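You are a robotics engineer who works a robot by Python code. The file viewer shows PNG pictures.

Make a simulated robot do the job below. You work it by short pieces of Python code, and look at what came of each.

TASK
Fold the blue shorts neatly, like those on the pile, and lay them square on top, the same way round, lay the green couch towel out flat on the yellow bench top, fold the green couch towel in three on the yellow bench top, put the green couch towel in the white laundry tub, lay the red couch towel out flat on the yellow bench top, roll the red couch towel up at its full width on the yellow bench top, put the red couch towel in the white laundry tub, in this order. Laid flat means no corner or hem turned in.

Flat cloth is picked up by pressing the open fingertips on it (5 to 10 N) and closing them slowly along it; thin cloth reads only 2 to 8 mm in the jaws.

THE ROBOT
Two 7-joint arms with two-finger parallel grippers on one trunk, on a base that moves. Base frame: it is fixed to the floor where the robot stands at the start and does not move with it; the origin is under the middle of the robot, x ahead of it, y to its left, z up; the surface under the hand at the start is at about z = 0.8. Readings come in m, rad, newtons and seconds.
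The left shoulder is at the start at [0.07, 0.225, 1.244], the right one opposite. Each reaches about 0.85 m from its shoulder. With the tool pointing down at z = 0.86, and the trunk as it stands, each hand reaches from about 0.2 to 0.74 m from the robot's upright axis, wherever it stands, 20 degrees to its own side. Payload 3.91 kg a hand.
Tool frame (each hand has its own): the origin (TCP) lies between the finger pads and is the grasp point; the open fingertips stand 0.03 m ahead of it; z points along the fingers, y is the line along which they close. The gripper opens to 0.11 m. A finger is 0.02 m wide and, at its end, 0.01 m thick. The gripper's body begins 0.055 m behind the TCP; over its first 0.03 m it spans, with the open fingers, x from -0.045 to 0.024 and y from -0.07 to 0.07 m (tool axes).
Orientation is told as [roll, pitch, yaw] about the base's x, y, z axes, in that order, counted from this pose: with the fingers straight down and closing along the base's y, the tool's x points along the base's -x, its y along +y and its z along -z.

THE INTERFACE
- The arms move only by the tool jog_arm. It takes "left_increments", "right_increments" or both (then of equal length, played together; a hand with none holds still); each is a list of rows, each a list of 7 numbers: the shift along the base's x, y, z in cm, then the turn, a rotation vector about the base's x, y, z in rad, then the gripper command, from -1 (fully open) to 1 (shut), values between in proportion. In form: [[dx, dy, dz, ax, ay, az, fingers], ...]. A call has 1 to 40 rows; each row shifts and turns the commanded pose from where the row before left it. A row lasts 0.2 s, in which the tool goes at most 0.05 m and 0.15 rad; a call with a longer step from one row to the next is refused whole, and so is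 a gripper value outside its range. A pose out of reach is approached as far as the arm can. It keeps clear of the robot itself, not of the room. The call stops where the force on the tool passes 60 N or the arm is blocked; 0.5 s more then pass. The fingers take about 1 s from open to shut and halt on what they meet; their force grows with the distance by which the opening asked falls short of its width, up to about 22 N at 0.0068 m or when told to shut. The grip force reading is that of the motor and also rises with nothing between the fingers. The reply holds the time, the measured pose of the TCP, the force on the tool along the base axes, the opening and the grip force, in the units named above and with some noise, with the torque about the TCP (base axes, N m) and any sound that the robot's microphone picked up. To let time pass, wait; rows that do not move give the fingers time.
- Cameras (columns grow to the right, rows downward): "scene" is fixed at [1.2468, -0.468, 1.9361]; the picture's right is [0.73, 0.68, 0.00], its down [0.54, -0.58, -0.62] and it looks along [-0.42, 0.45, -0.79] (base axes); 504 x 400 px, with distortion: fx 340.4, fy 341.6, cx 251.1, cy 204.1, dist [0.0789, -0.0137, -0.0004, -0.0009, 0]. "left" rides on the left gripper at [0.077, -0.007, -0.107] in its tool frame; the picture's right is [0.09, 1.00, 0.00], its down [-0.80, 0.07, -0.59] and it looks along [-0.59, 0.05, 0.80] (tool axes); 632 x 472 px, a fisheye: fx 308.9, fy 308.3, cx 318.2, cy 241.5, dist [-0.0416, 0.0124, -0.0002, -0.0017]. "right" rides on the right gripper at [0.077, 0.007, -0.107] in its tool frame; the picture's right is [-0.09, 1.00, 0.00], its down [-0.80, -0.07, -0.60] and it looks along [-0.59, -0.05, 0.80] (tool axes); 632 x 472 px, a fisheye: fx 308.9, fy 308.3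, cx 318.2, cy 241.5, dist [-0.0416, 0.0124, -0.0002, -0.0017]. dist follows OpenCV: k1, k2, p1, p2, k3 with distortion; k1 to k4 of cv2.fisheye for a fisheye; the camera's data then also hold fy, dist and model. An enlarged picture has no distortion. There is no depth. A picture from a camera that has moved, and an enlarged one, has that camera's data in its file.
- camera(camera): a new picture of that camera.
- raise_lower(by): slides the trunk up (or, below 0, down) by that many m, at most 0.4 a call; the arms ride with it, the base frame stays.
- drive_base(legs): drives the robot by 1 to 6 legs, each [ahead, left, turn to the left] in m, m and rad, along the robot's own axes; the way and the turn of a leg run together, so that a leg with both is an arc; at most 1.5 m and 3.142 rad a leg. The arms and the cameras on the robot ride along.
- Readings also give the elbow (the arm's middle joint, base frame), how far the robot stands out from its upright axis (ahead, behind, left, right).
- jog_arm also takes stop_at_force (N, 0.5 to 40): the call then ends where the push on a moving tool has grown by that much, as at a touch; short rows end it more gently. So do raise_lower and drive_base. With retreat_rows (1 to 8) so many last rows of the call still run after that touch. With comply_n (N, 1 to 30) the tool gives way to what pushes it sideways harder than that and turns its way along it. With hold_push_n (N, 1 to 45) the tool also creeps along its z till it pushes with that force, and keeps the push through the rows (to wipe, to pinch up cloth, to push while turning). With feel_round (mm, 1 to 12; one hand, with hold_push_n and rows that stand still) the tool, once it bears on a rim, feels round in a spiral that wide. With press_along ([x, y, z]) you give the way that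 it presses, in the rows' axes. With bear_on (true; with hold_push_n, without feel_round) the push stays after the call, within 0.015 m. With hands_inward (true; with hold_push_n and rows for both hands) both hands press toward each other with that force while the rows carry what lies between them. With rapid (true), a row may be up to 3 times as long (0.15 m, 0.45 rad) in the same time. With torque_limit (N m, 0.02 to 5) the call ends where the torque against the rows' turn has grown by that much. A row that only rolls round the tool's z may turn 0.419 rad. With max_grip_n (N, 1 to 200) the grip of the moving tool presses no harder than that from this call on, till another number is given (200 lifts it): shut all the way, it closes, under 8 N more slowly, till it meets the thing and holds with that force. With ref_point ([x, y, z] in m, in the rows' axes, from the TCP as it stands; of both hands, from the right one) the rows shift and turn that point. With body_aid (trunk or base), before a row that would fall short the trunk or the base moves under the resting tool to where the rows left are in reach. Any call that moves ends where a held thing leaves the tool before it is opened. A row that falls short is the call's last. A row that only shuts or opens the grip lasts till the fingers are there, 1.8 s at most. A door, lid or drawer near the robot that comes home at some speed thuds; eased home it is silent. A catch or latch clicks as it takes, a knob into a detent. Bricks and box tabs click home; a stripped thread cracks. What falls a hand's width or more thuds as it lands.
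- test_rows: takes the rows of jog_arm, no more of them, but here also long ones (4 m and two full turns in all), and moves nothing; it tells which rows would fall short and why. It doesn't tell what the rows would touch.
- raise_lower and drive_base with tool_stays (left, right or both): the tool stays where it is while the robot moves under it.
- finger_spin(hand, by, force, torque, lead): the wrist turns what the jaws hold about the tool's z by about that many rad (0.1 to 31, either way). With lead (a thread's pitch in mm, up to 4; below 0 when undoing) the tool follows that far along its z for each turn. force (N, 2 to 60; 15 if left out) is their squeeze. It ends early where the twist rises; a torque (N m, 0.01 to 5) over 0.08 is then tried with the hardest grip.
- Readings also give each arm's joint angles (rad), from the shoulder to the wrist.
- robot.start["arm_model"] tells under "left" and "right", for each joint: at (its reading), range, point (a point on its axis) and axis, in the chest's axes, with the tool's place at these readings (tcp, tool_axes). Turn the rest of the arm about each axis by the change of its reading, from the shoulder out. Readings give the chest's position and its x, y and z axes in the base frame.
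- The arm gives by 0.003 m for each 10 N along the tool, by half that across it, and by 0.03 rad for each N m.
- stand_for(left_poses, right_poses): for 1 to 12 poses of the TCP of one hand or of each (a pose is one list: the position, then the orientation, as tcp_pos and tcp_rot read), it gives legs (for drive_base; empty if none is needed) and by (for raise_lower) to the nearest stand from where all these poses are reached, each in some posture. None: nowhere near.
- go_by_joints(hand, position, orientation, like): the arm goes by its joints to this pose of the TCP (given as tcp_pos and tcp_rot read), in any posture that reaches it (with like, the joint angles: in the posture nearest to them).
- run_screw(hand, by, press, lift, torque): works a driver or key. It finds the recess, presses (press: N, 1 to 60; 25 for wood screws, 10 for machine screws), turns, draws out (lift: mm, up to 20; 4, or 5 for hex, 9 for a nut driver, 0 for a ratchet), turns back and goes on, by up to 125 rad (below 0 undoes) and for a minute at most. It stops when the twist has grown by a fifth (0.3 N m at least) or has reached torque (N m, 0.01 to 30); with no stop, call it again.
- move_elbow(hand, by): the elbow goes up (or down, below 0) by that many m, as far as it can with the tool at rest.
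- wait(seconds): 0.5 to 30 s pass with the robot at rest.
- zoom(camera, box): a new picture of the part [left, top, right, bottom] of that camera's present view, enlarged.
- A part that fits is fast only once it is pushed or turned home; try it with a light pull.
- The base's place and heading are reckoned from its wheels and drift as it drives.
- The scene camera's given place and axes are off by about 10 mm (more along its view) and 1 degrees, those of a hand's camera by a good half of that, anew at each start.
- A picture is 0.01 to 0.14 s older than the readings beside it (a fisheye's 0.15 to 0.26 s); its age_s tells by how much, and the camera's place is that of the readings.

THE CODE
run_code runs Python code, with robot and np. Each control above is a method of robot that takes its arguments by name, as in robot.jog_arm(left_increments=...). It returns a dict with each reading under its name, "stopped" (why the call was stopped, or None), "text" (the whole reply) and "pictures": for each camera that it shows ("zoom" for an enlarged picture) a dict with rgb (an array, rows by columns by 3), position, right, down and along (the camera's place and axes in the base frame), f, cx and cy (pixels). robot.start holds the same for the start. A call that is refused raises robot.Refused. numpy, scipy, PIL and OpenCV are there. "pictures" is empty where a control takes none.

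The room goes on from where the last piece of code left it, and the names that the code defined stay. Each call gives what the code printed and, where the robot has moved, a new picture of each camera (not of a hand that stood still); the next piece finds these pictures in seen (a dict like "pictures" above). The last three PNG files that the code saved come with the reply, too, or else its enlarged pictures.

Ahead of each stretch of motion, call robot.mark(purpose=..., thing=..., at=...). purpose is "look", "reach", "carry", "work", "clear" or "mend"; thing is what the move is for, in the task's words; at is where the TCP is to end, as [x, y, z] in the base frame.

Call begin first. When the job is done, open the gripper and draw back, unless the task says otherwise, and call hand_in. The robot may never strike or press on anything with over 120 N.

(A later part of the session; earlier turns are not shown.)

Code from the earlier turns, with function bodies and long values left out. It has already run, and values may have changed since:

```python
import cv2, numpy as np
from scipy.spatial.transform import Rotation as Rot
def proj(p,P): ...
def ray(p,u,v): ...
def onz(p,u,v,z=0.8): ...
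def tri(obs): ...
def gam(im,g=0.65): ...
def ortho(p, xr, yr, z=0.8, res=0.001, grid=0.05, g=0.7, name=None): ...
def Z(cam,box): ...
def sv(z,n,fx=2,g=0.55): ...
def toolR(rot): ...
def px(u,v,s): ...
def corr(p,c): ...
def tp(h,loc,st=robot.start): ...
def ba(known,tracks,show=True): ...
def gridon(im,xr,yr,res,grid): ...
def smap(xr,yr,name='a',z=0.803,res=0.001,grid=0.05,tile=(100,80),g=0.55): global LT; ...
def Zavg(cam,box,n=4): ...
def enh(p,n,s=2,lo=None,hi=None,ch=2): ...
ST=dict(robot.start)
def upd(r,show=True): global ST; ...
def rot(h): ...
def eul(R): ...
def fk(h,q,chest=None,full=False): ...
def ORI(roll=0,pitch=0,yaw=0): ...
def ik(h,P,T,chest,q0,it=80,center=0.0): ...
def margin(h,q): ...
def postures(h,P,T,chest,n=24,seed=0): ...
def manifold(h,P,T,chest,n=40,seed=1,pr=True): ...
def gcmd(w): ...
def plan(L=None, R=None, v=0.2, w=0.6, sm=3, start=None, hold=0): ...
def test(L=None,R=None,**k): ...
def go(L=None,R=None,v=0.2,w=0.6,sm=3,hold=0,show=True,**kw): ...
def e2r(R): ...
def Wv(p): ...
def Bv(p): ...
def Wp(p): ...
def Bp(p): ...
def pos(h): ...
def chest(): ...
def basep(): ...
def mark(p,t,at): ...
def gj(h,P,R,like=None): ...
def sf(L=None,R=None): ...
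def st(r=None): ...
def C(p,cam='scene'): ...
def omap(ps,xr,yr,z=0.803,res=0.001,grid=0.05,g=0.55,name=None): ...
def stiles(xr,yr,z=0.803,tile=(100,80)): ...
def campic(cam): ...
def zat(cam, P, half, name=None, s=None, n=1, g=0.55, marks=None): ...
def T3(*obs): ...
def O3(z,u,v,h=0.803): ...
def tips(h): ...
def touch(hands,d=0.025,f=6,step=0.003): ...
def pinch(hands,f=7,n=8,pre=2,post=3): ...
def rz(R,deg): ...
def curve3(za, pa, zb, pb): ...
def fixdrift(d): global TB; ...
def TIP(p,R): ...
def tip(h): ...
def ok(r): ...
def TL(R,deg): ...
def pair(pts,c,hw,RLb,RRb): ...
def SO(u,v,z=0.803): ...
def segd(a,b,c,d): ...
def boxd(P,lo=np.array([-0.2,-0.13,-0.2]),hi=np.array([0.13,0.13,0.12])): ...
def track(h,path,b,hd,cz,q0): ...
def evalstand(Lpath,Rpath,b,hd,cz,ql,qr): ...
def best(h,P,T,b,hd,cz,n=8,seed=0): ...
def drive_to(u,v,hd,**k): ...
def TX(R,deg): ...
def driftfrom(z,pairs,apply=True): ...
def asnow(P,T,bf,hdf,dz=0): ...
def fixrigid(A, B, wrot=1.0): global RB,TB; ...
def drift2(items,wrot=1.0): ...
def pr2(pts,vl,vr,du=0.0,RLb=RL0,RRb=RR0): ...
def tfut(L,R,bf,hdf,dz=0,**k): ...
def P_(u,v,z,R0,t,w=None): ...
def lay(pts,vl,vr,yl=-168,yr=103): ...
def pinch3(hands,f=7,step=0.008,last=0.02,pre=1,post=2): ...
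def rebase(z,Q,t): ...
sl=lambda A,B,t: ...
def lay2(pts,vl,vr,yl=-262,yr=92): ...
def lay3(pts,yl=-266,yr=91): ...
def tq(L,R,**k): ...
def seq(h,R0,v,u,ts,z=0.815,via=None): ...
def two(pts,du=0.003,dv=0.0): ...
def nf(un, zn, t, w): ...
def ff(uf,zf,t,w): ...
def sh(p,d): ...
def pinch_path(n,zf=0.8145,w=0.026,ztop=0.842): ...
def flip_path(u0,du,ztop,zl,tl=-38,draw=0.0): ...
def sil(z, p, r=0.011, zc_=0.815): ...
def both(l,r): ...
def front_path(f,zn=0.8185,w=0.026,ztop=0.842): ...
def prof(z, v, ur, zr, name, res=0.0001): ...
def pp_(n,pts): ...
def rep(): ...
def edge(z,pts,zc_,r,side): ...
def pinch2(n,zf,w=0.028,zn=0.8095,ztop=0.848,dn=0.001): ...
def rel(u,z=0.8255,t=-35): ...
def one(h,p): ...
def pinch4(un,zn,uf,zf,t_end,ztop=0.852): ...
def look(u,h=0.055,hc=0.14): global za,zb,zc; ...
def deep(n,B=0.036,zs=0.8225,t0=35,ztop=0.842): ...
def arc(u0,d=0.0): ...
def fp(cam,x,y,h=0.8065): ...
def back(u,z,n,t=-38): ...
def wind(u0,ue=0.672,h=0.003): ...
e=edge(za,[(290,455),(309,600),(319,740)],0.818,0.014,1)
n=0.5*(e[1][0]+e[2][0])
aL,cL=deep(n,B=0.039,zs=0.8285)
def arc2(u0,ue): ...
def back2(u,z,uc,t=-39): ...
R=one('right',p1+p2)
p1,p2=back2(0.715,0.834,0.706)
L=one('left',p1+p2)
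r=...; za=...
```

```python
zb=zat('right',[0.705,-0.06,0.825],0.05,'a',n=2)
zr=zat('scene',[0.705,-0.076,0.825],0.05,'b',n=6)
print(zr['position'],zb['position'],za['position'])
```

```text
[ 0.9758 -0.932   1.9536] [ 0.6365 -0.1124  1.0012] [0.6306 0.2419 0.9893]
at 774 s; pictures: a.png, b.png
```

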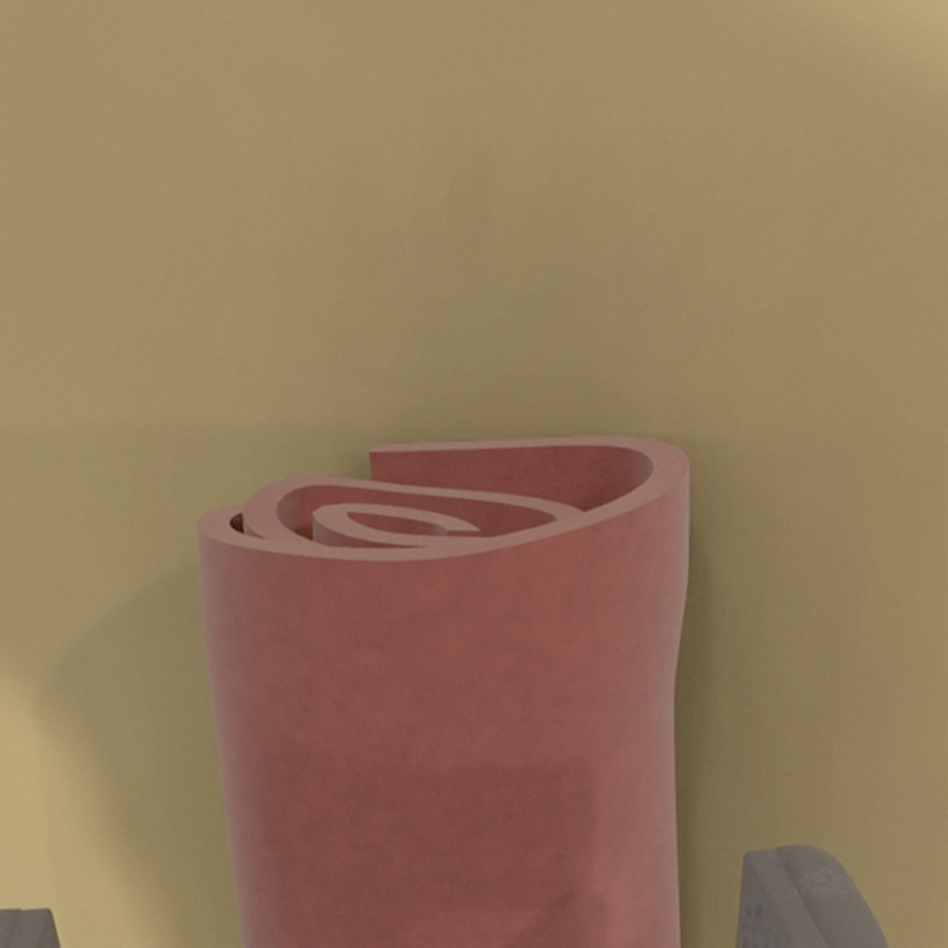

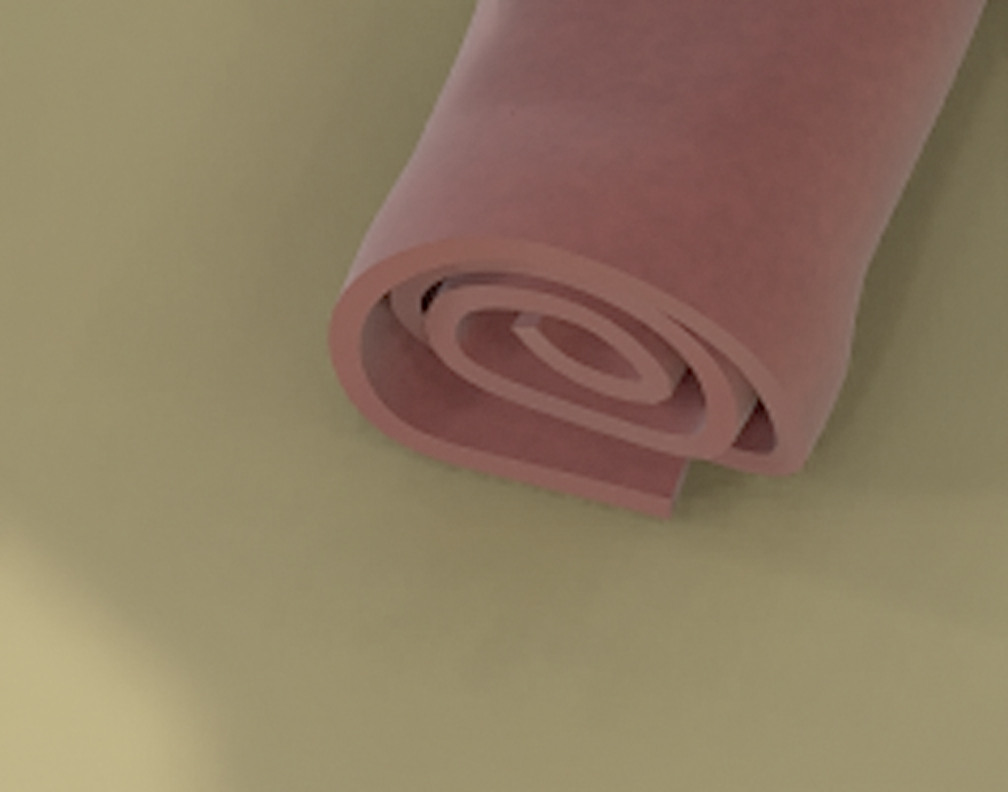

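```python
T3((zb,370,452),(zr,671,500))
pb=[(690,470),(660,500),(600,522),(540,540),(470,556),(400,561),(320,560),(250,551),(199,535),(197,520)]
X=curve3(zr,[(332,330),(365,280),(420,245),(480,233),(560,246),(640,280),(720,335),(785,400),(805,450)],zb,pb)
print('left nose',edge(za,[(312,490),(326,640),(330,800),(332,930)],0.815,0.012,1))
print('left front',edge(za,[(710,535),(680,680),(645,830),(618,930)],0.826,0.016,-1))
print('right nose',edge(zb,[(690,480),(676,700),(679,900)],0.817,0.014,1))
print('right front',edge(zb,[(199,540),(217,740),(241,920)],0.822,0.014,-1))
```

```text
[ 0.7253 -0.0666  0.8012] miss mm [0.1 0.1]
(332, 330) [681. 479.] [ 0.6772 -0.0671  0.8182] 0.0
(365, 280) [620. 515.] [ 0.6815 -0.0661  0.8295] 0.1
(420, 245) [533. 542.] [ 0.689  -0.0658  0.8395] 0.1
(480, 233) [448. 558.] [ 0.6972 -0.0655  0.845 ] 0.1
(560, 246) [352. 560.] [ 0.7083 -0.0656  0.8469] 0.1
(640, 280) [279. 555.] [ 0.7193 -0.0651  0.8438] 0.0
(720, 335) [241. 548.] [ 0.7299 -0.0629  0.8341] 0.0
(785, 400) [248. 550.] [ 0.7379 -0.0578  0.8176] 0.0
(805, 450) [295. 557.] [ 0.7395 -0.0518  0.8003] 0.0
left nose [[0.6726, 0.205], [0.6742, 0.179], [0.674, 0.146], [0.6735, 0.112]]
left front [[0.7523, 0.2], [0.7519, 0.17], [0.7502, 0.134], [0.7476, 0.105]]
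right nose [[0.676, -0.067], [0.6767, -0.039], [0.6752, -0.009]]
right front [[0.7453, -0.06], [0.7478, -0.031], [0.7488, 0.0]]
at 774 s; pictures: none, as the robot has not moved
```

```python
def at2(u,vc,z,t,w,hs=0.098,sk=0.0):
    out=[]
    for sg in(1,-1):
        a=Rot.from_euler('z',sk).as_matrix()@TL(ORI(0,0,-90*sg),t)
        out.append((TIP([u-sg*hs*np.sin(sk),vc+sg*hs*np.cos(sk),z],a),a,w))
    return out
def seq(ps,**k):
    q=[at2(*p,**k) for p in ps]; return [a[0] for a in q],[a[1] for a in q]
b0=basep()[0]
# the poses over the tub, as seen from the base
L,R=seq([(0.72,0.07,0.86,-6,0.033),(b0[0]+0.53,b0[1]-0.125,0.96,-8,0.033),(b0[0]+0.545,b0[1]-0.125,0.84,-10,0.033),(b0[0]+0.53,b0[1]-0.125,0.82,-10,0.06)])
r=test(L,R)
mark('reach','red couch towel',[0.705,0.07,0.842])
L,R=seq([(0.7055,0.070,0.850,11,0.086),(0.7080,0.070,0.8118,6,0.086)])
r=go(L,R,v=0.07,w=0.6,sm=2,show=False)
L,R=seq([(0.709,0.070,0.8108,6,0.064),(0.7115,0.070,0.814,4,0.048),(0.7135,0.070,0.820,2,0.033)])
r=go(L,R,v=0.012,w=0.3,sm=1,hold=3); rep()
za=zat('left',[0.71,0.19,0.83],0.07,'a',n=1)
zr=zat('scene',[0.71,-0.066,0.83],0.06,'b',n=4)
smap((0.56,0.85),(-0.12,0.26),'c',z=0.815,res=0.0006)
```

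```text
15 rows: every row is in reach
t 777.5 stopped None base [0.2762 0.09  ] -0.6 chest z 1.2574
  l [0.7121 0.1675 0.8496] [  2.1  -0.2 -89.8] w 0.032 gf 1.0 F [-0.3  0.3 -1.6] q [ 1.65  0.37 -2.16  1.76 -1.   -0.07  1.37] el [0.64 0.4  1.27]
  r [ 0.7128 -0.028   0.8501] [-2.   0.2 90.1] w 0.0335 gf 0.4 F [-1.4  0.4 -0.6] q [ 1.65  0.46 -2.15  1.78 -1.01 -0.08  1.28] el [ 0.62 -0.26  1.27]
  > left_mean force: [-0.22, 0.09, -1.72]
  > right_mean force: [-1.27, -0.11, -0.39]
  > left joints allow a turn about the tool's z of: [4.538, -1.745]
  > right joints allow a turn about the tool's z of: [1.92, -4.363]
  > stops so far: 1
  miss {'left': [-0.3, -0.5, -0.4], 'right': [0.4, 0.0, 0.1]}
tips [0.7132 0.1674 0.8196] [ 0.7139 -0.0281  0.8201]
at 778 s; pictures: scene, right, left, a.png, b.png, c.png
```

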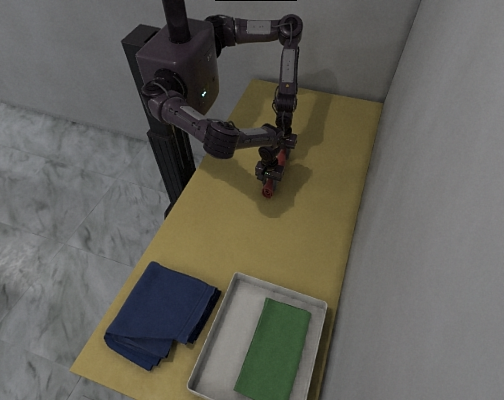

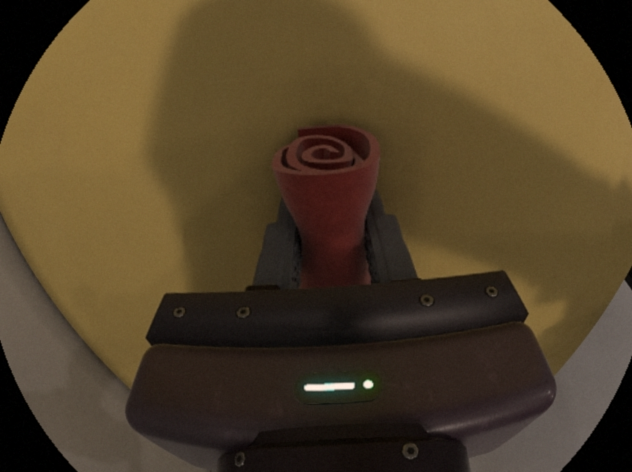

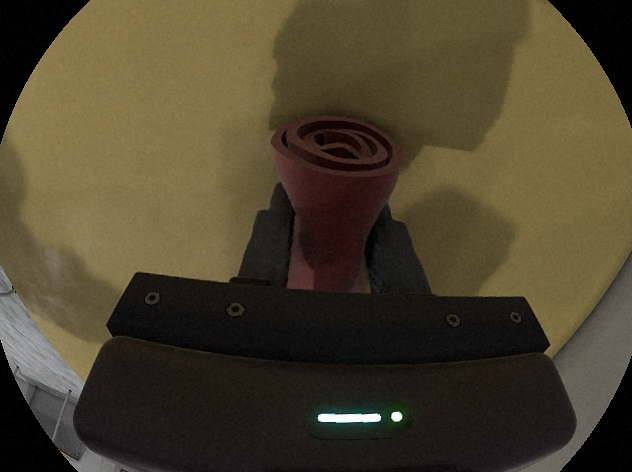

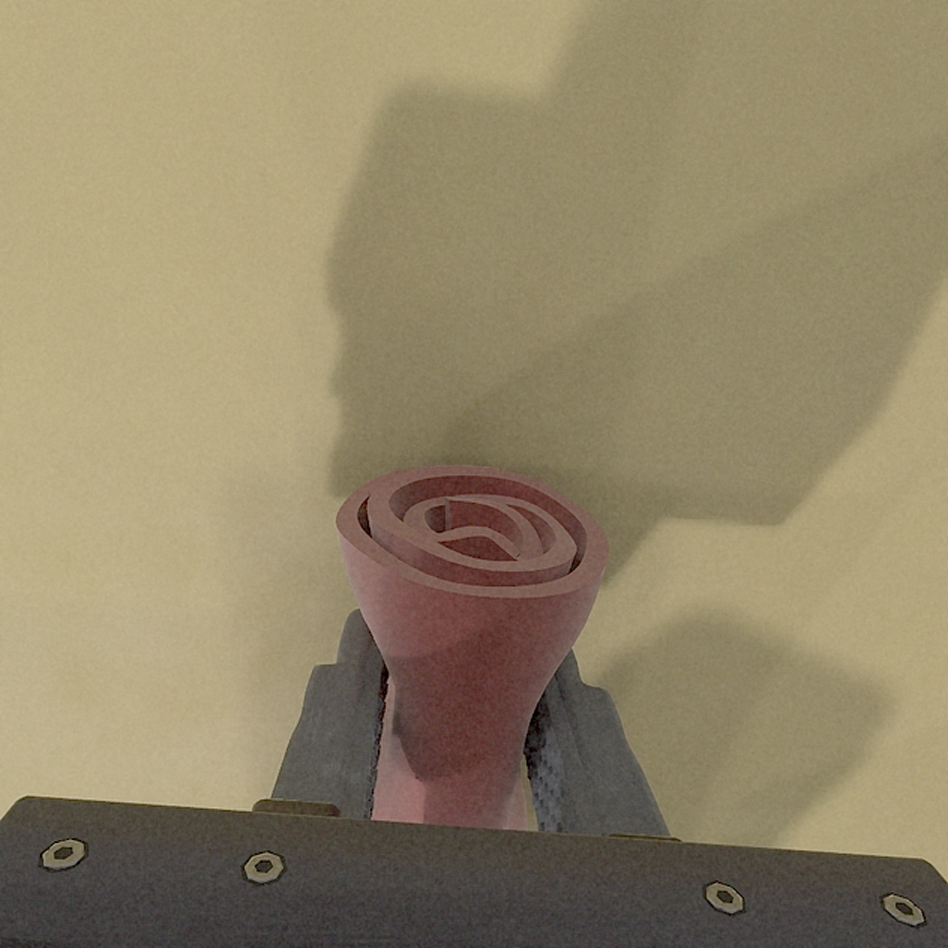

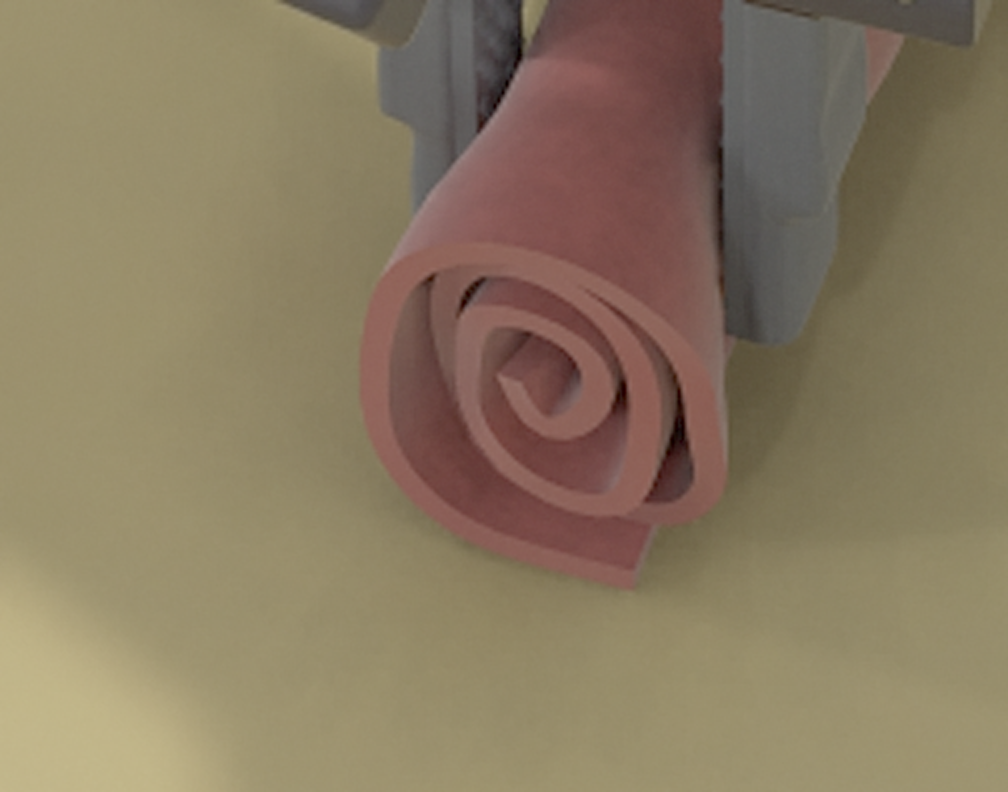

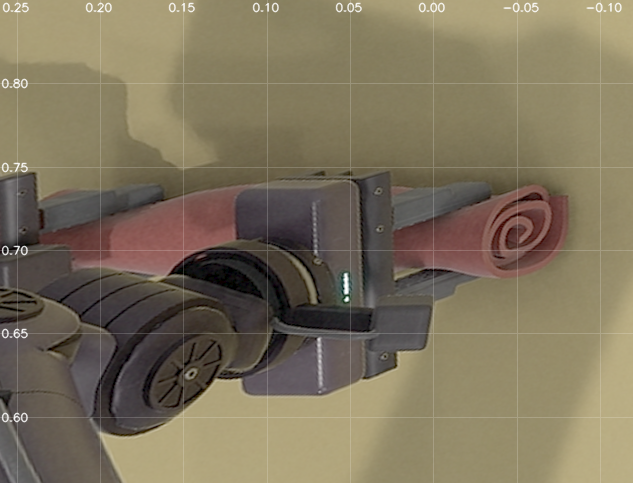

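```python
mark('carry','red couch towel',[0.728,0.062,0.89])
L,R=seq([(0.7150,0.070,0.823,0,0.024)])
r=go(L,R,v=0.012,w=0.3,sm=1,hold=2,show=False); print(ST['left_grip_width'],ST['left_finger_force'],ST['right_grip_width'],ST['right_finger_force'])
L,R=seq([(0.719,0.070,0.832,-7,0.024),(0.723,0.062,0.860,-10,0.024)])
r=go(L,R,v=0.05,w=0.4,sm=2); rep()
za=zat('left',[0.72,0.19,0.87],0.07,'a',n=1)
zr=zat('scene',[0.72,-0.074,0.86],0.07,'b',n=4)
zs=zat('scene',[0.72,0.06,0.86],0.16,'c',n=2)
```

```text
0.0237 3.4 0.025 3.3
t 780.5 stopped None base [0.2762 0.09  ] -0.6 chest z 1.2537
  l [0.7278 0.1599 0.8896] [ -9.7  -0.1 -89.8] w 0.0234 gf 3.5 F [-0.4  0.3 -2.8] q [ 1.72  0.31 -2.11  1.59 -1.12  0.29  1.28] el [0.64 0.39 1.29]
  r [ 0.7282 -0.0365  0.8902] [ 9.7  0.1 89.9] w 0.0247 gf 2.9 F [ 0.4  0.9 -0.6] q [ 1.73  0.42 -2.13  1.64 -1.13  0.27  1.18] el [ 0.62 -0.25  1.29]
  > left joints allow a turn about the tool's z of: [4.538, -1.745]
  > right joints allow a turn about the tool's z of: [1.92, -4.363]
  > stops so far: 1
  miss {'left': [-0.4, -0.1, 0.1], 'right': [-0.0, -0.5, 0.7]}
tips [0.7228 0.1598 0.86  ] [ 0.7231 -0.0365  0.8606]
at 781 s; pictures: scene, right, left, a.png, b.png, c.png
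```

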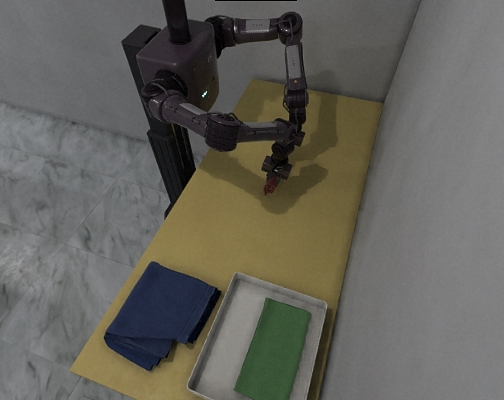

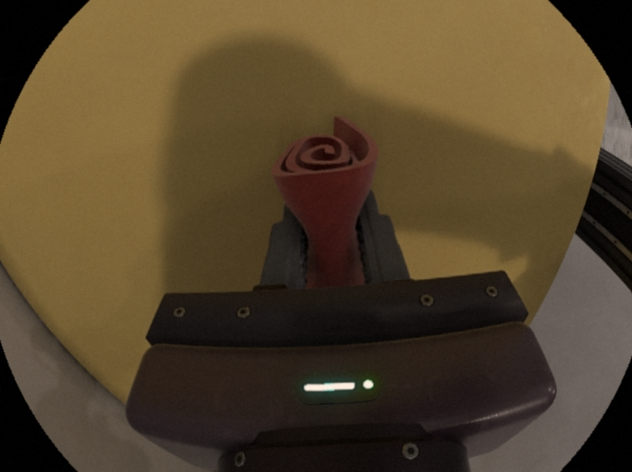

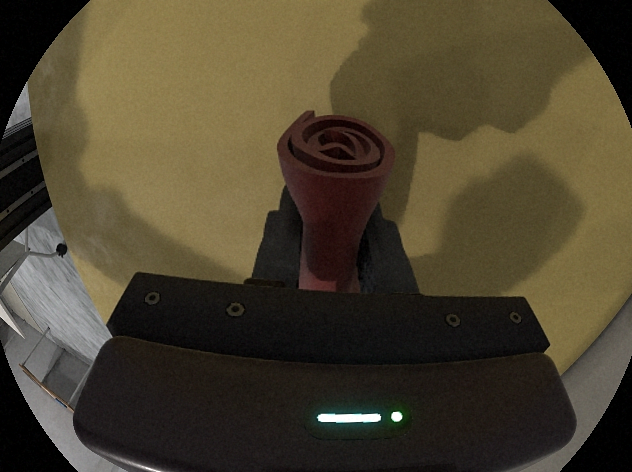

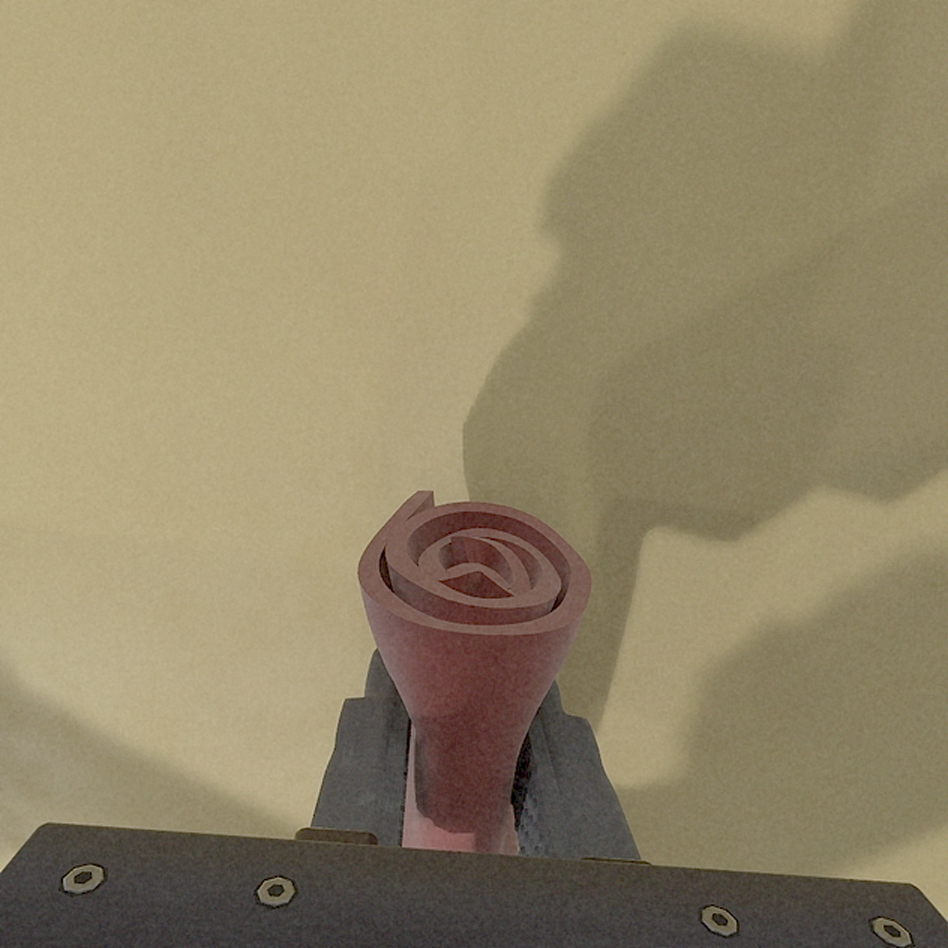

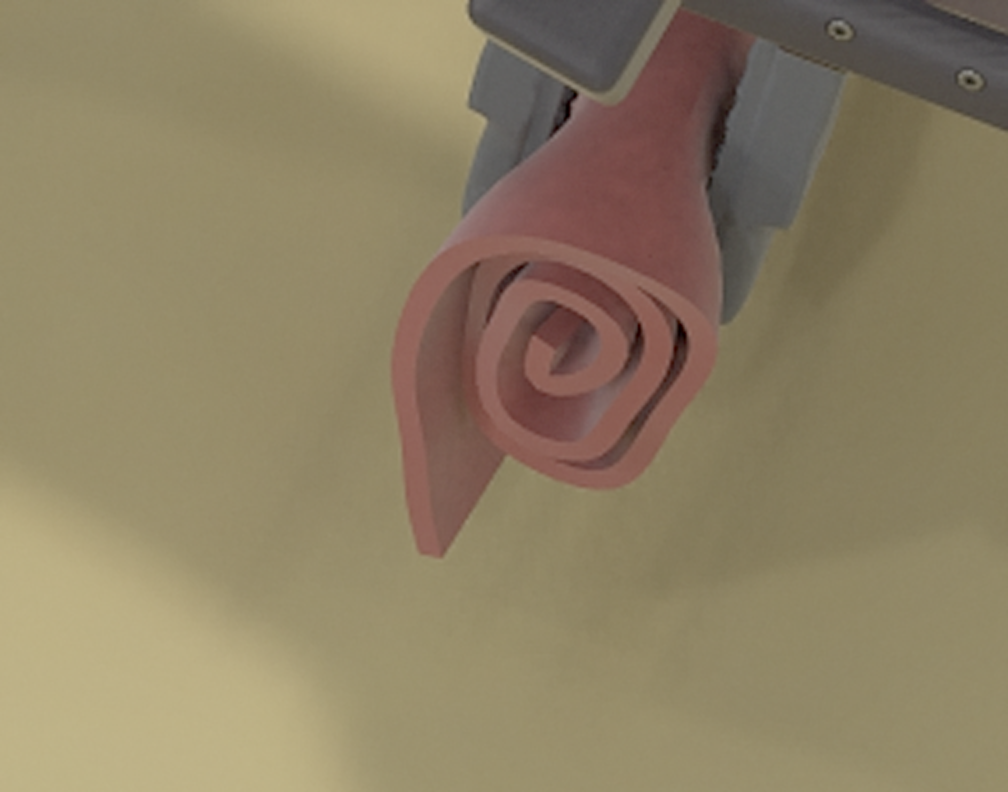

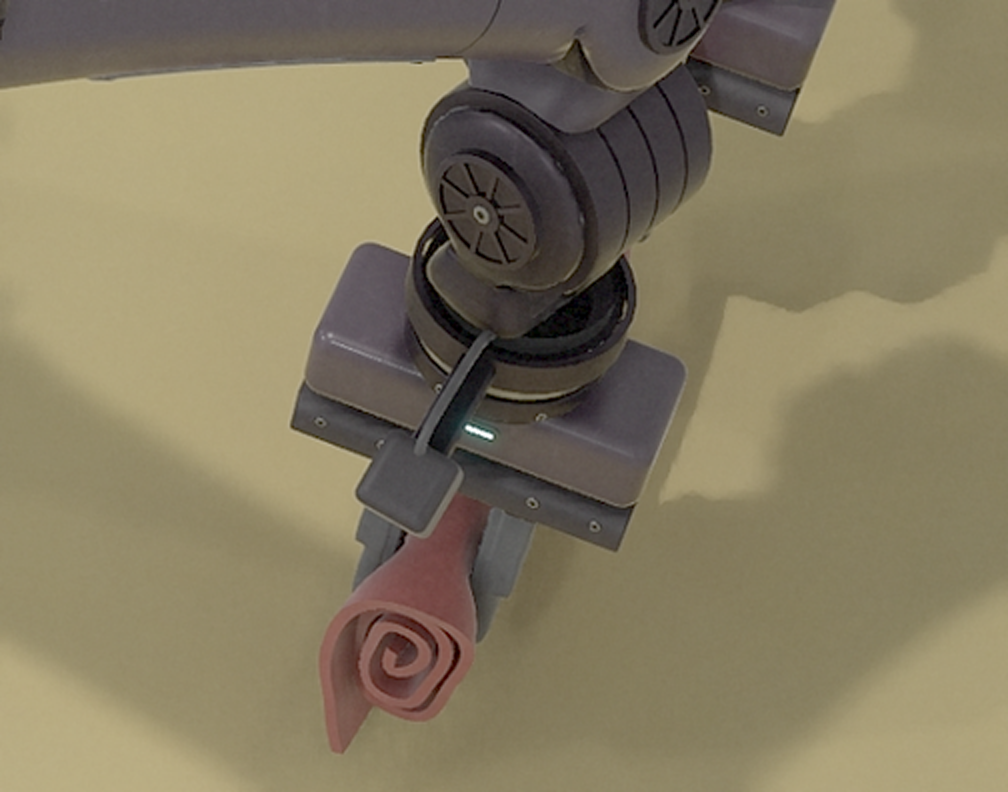

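```python
mark('carry','red couch towel',[0.802,-0.647,0.97])
b0=basep()[0]
L,R=seq([(0.74,0.04,0.905,-10,0.024),(b0[0]+0.53,b0[1]-0.125,0.945,-9,0.024)])
r=go(L,R,v=0.14,w=0.5,sm=3,show=False); print(r['stopped'],ST['left_finger_force'],ST['right_finger_force'])
if not r['stopped']:
    r=drive_to(0.266,-0.52,0.0); rep()
    zs=zat('scene',[0.84,-0.62,0.87],0.26,'c',n=2,marks=list(tips('left'))+list(tips('right')))
```

```text
None 3.3 2.5
t 787.6 stopped None base [ 0.2688 -0.53  ] 1.0 chest z 1.2535
  l [ 0.8024 -0.5428  0.9742] [ -9.3   0.2 -88.3] w 0.0234 gf 2.8 F [ 0.5 -0.1 -2.2] q [ 1.8  -0.09 -2.09  1.03 -1.29  0.61  1.12] el [ 0.63 -0.34  1.31]
  r [ 0.808  -0.7391  0.9732] [ 9.3  0.  91.4] w 0.0247 gf 2.7 F [0.  1.2 0.7] q [ 1.92  0.49 -2.22  1.39 -1.26  0.5   0.83] el [ 0.61 -0.88  1.33]
  > stops so far: 1
tips [ 0.7975 -0.5428  0.9446] [ 0.8032 -0.7392  0.9436]
at 788 s; pictures: scene, right, left, c.png
```

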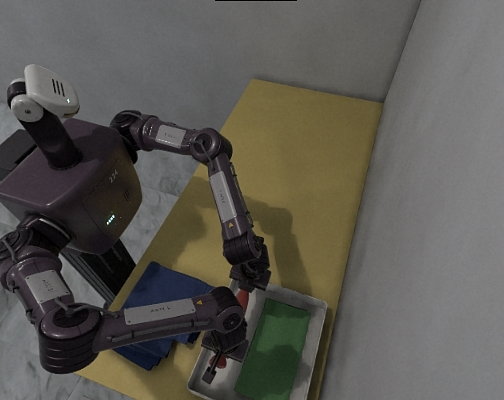

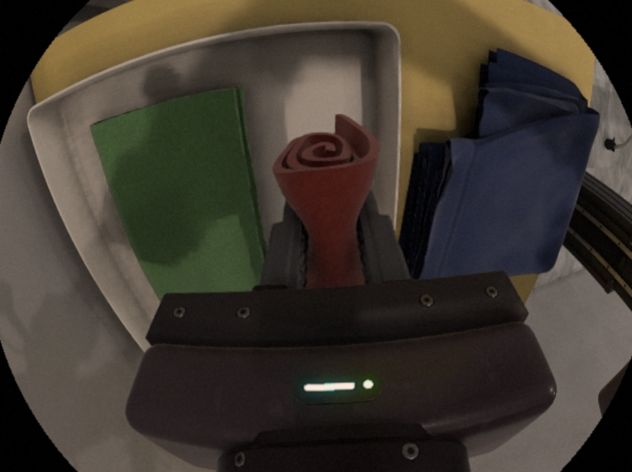

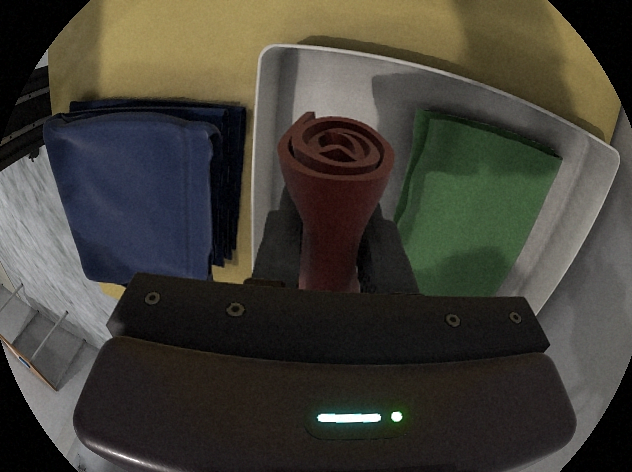

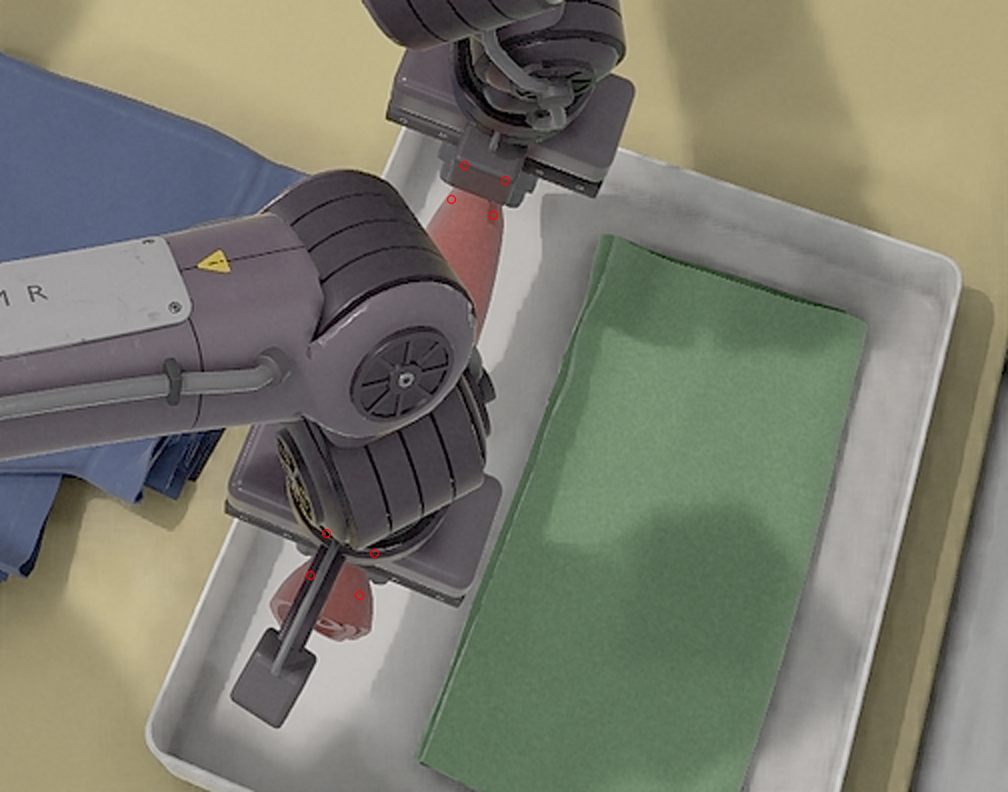

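```python
pl=campic('left'); pr=campic('right')
for nm,p,pts,h in(('L rim',pl,[(266,47),(258,80),(253,150),(252,220),(330,49),(619,152)],0.856),('R rim',pr,[(394,25),(400,50),(400,120),(396,200),(330,25),(29,111)],0.856),('L green',pl,[(416,112),(408,170),(396,222)],0.812),('R green',pr,[(241,88),(251,160),(263,240)],0.812)):
    print(nm,[onz(p,x,y,h)[:2].round(4).tolist() for x,y in pts])
za=zat('left',[0.79,-0.50,0.83],0.13,'a',n=1); zb=zat('right',[0.79,-0.79,0.83],0.13,'b',n=1)
```

```text
L rim [[0.7303, -0.4711], [0.7264, -0.4976], [0.7255, -0.5559], [0.7258, -0.6238], [0.7768, -0.4686], [1.0501, -0.4673]]
R rim [[0.7302, -0.8421], [0.726, -0.8213], [0.7264, -0.7619], [0.7272, -0.6864], [0.7795, -0.8414], [1.0446, -0.8421]]
L green [[0.852, -0.51], [0.8575, -0.5655], [0.8602, -0.6229]]
R green [[0.8515, -0.7958], [0.8529, -0.7262], [0.8565, -0.6345]]
at 788 s; pictures: a.png, b.png
```

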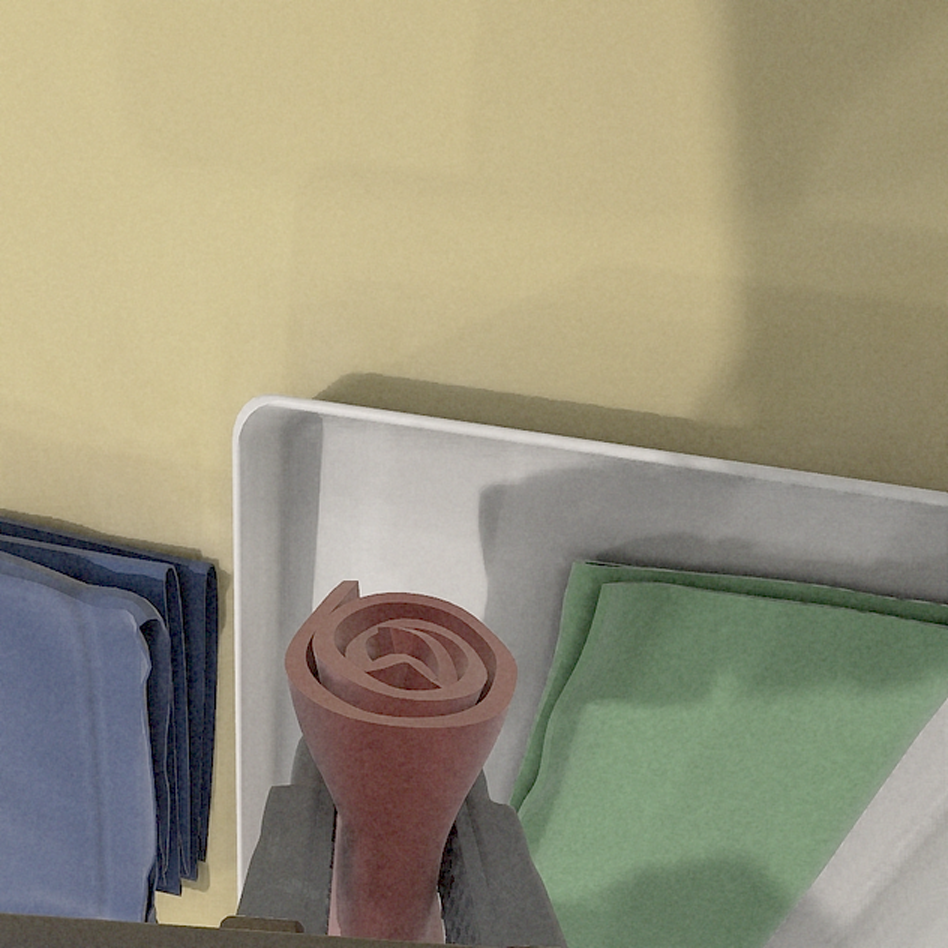

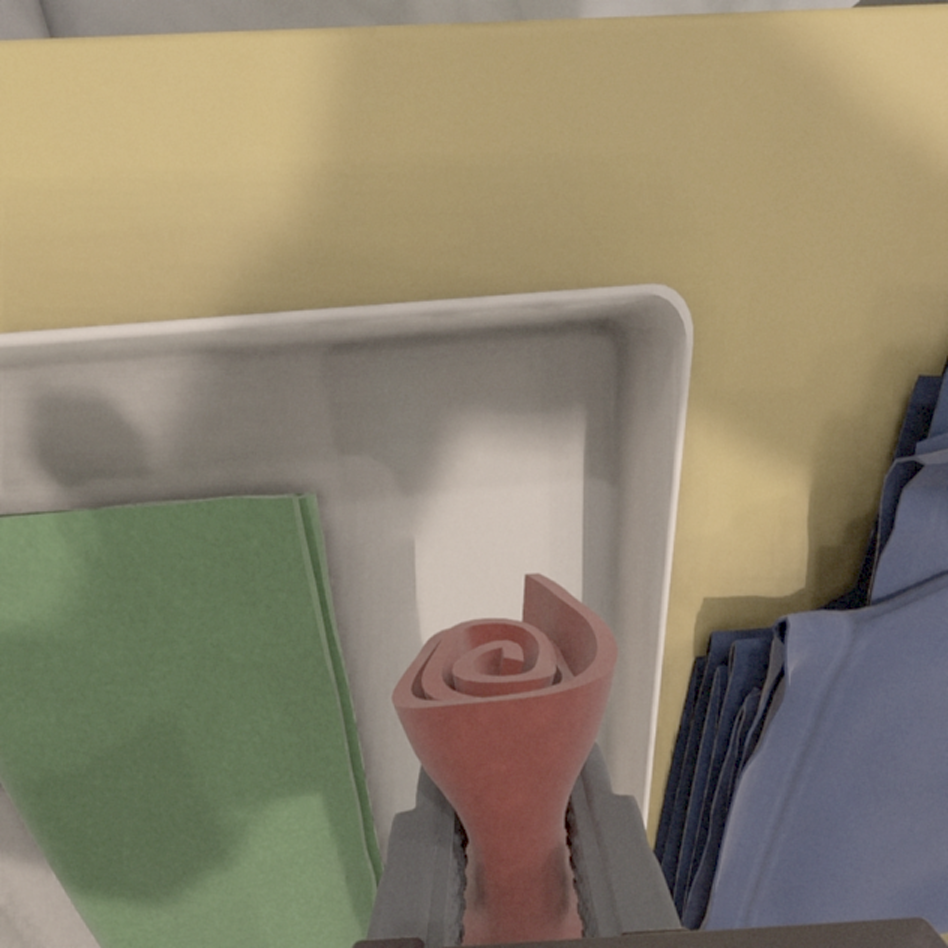

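```python
ps=[(0.815,-0.655,0.885,-10,0.024),(0.820,-0.655,0.850,-11,0.024),(0.808,-0.655,0.836,-12,0.024),(0.794,-0.655,0.8275,-12,0.024)]
L,R=seq(ps)
if 'every row' in test(L,R,v=[0.1,0.06,0.035,0.035],sm=2)['text']:
    mark('carry','red couch towel',[0.800,-0.655,0.857])
    r=go(L,R,v=[0.1,0.06,0.035,0.035],w=0.4,sm=2); rep()
    za=zat('left',[0.795,-0.53,0.83],0.08,'a',n=1); zb=zat('right',[0.795,-0.78,0.83],0.08,'b',n=1)
    zs=zat('scene',[0.80,-0.77,0.83],0.09,'c',n=3)
```

```text
13 rows: every row is in reach
t 791.2 stopped None base [ 0.2688 -0.5301] 1.0 chest z 1.2551
  l [ 0.8003 -0.5574  0.8571] [-11.9  -0.3 -90. ] w 0.0234 gf 3.0 F [1.  1.6 0.1] q [ 1.52 -0.27 -2.25  0.69 -1.18  0.64  1.02] el [ 0.62 -0.39  1.23]
  r [ 0.8003 -0.7523  0.857 ] [11.8  0.3 90.1] w 0.0247 gf 2.2 F [ 0.3  0.9 -1.8] q [ 1.63  0.46 -2.21  1.22 -1.16  0.4   0.78] el [ 0.62 -0.87  1.26]
  > left joints allow a turn about the tool's z of: [4.363, -1.745]
  > right joints allow a turn about the tool's z of: [2.443, -3.84]
  > stops so far: 1
  miss {'left': [0.1, -0.4, 0.3], 'right': [0.1, 0.7, 0.2]}
tips [ 0.7941 -0.5575  0.8277] [ 0.7942 -0.7524  0.8276]
at 791 s; pictures: scene, right, left, a.png, b.png, c.png
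```

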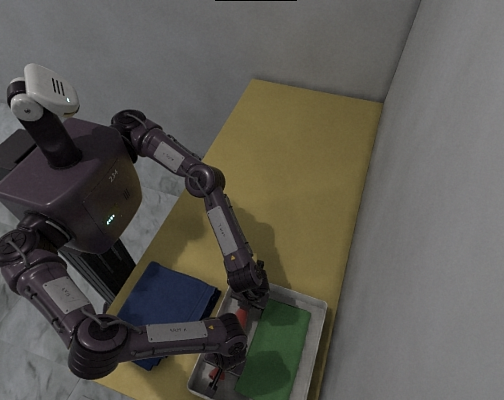

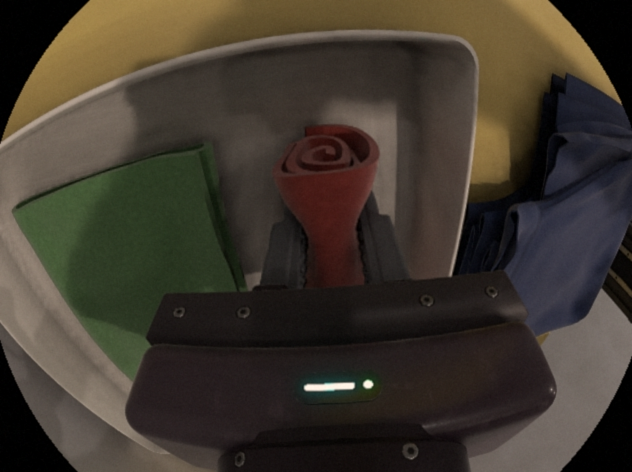

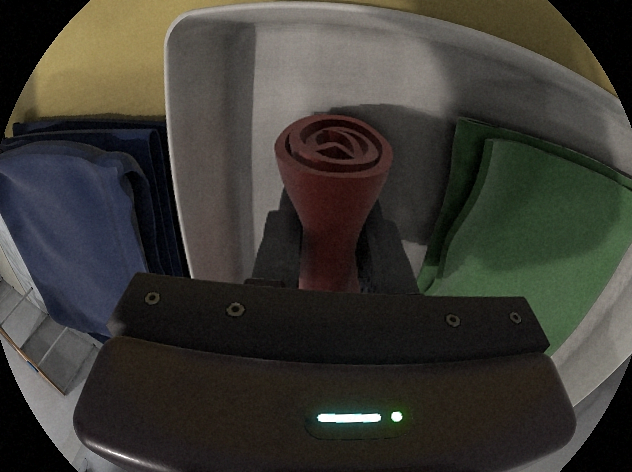

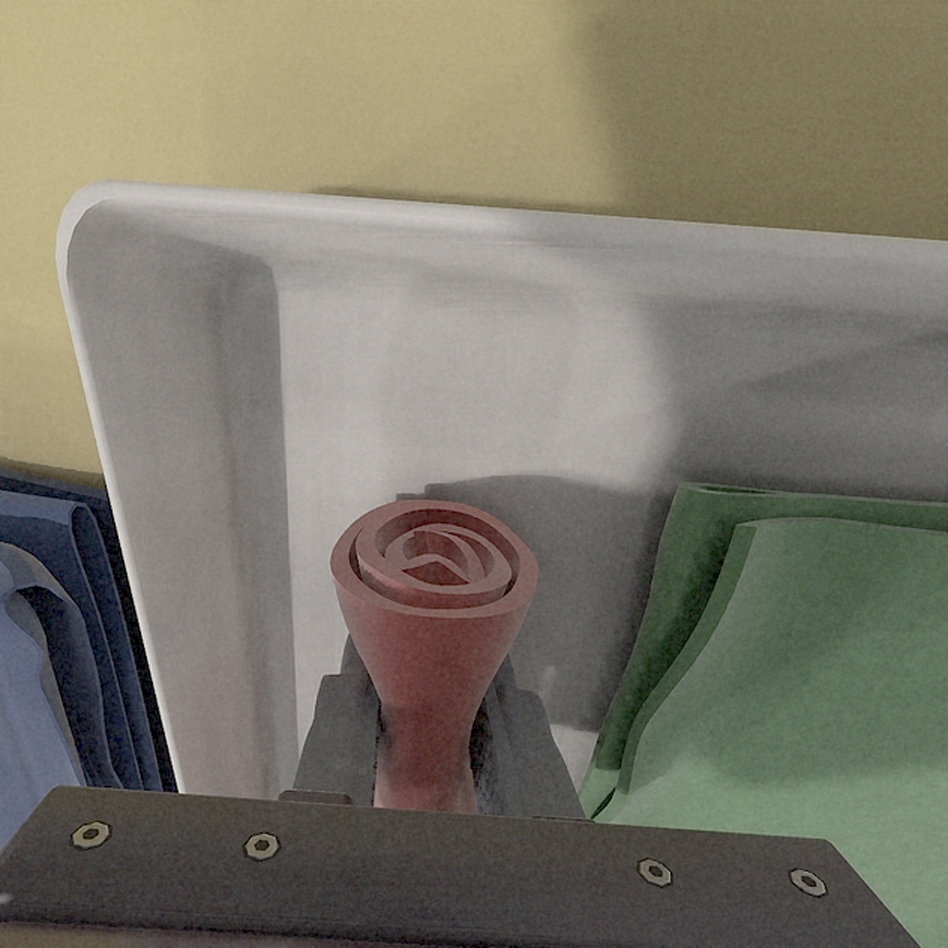

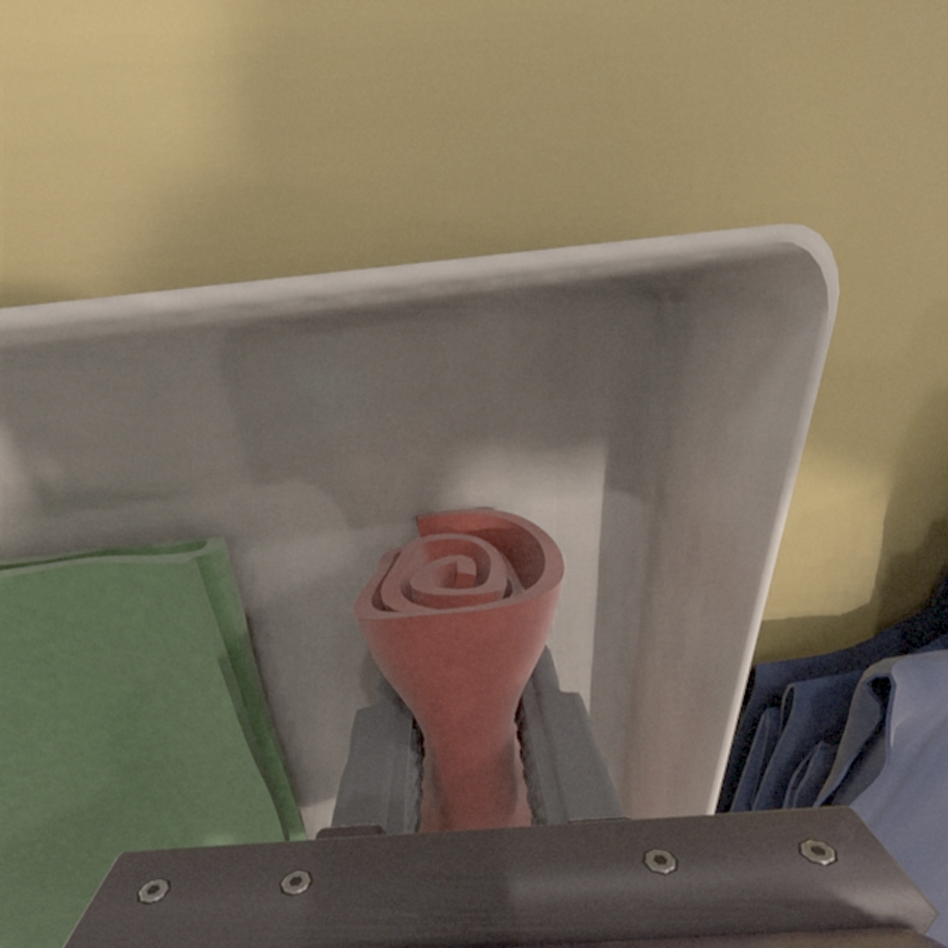

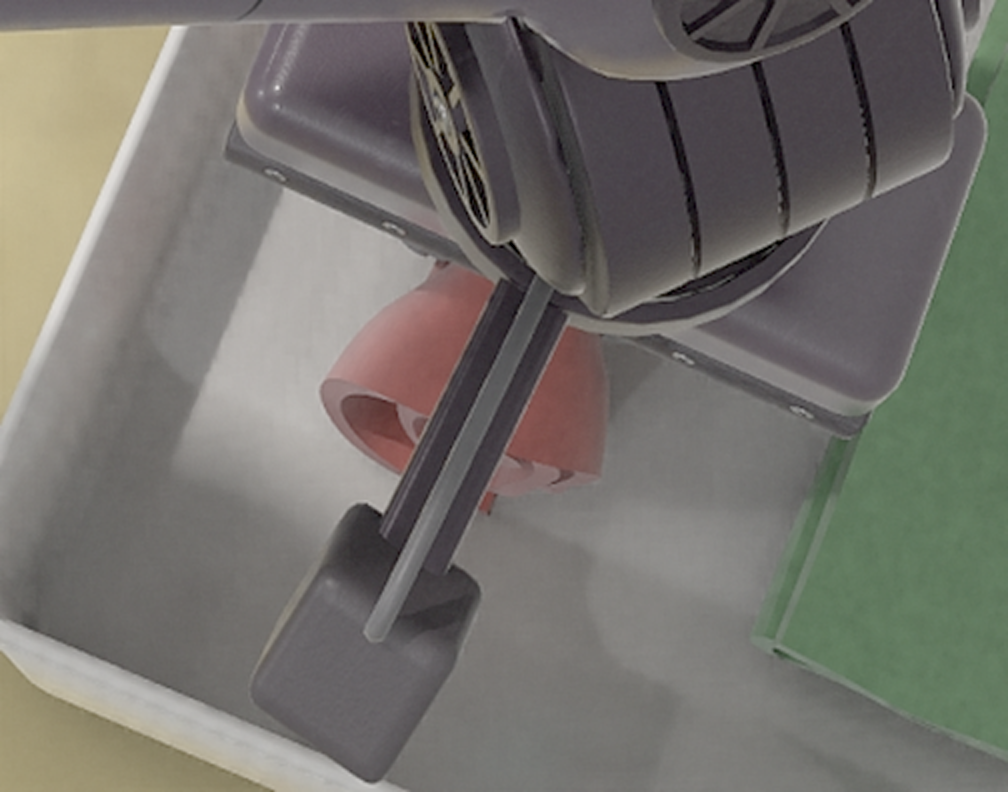

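```python
mark('clear','red couch towel',[0.800,-0.655,0.856])
L,R=seq([(0.7945,-0.655,0.824,-12,0.046),(0.7945,-0.655,0.826,-12,0.072)])
r=go(L,R,v=0.004,w=0.3,sm=1,hold=3); rep()
za=zat('left',[0.795,-0.53,0.83],0.08,'a',n=1); zb=zat('right',[0.795,-0.78,0.83],0.08,'b',n=1)
```

```text
t 793.5 stopped None base [ 0.2688 -0.5301] 1.0 chest z 1.2551
  l [ 0.8006 -0.5566  0.8556] [-12.3   0.4 -90. ] w 0.0725 gf 0.0 F [ 0.   1.7 -1.1] q [ 1.51 -0.3  -2.28  0.65 -1.18  0.67  1.01] el [ 0.62 -0.4   1.22]
  r [ 0.8008 -0.7533  0.855 ] [12.2 -0.4 90.1] w 0.072 gf 0.1 F [ 1.7  0.  -0.7] q [ 1.63  0.46 -2.21  1.2  -1.15  0.41  0.77] el [ 0.62 -0.87  1.26]
  > left_mean force: [-0.7, 1.51, -1.21]
  > right_mean force: [1.55, 0.61, -0.58]
  > left joints allow a turn about the tool's z of: [4.363, -1.396]
  > right joints allow a turn about the tool's z of: [2.443, -3.84]
  > stops so far: 1
  miss {'left': [-0.2, 0.4, 0.3], 'right': [0.1, -0.3, -0.3]}
tips [ 0.7942 -0.5564  0.8263] [ 0.7945 -0.7531  0.8257]
at 794 s; pictures: scene, right, left, a.png, b.png
```

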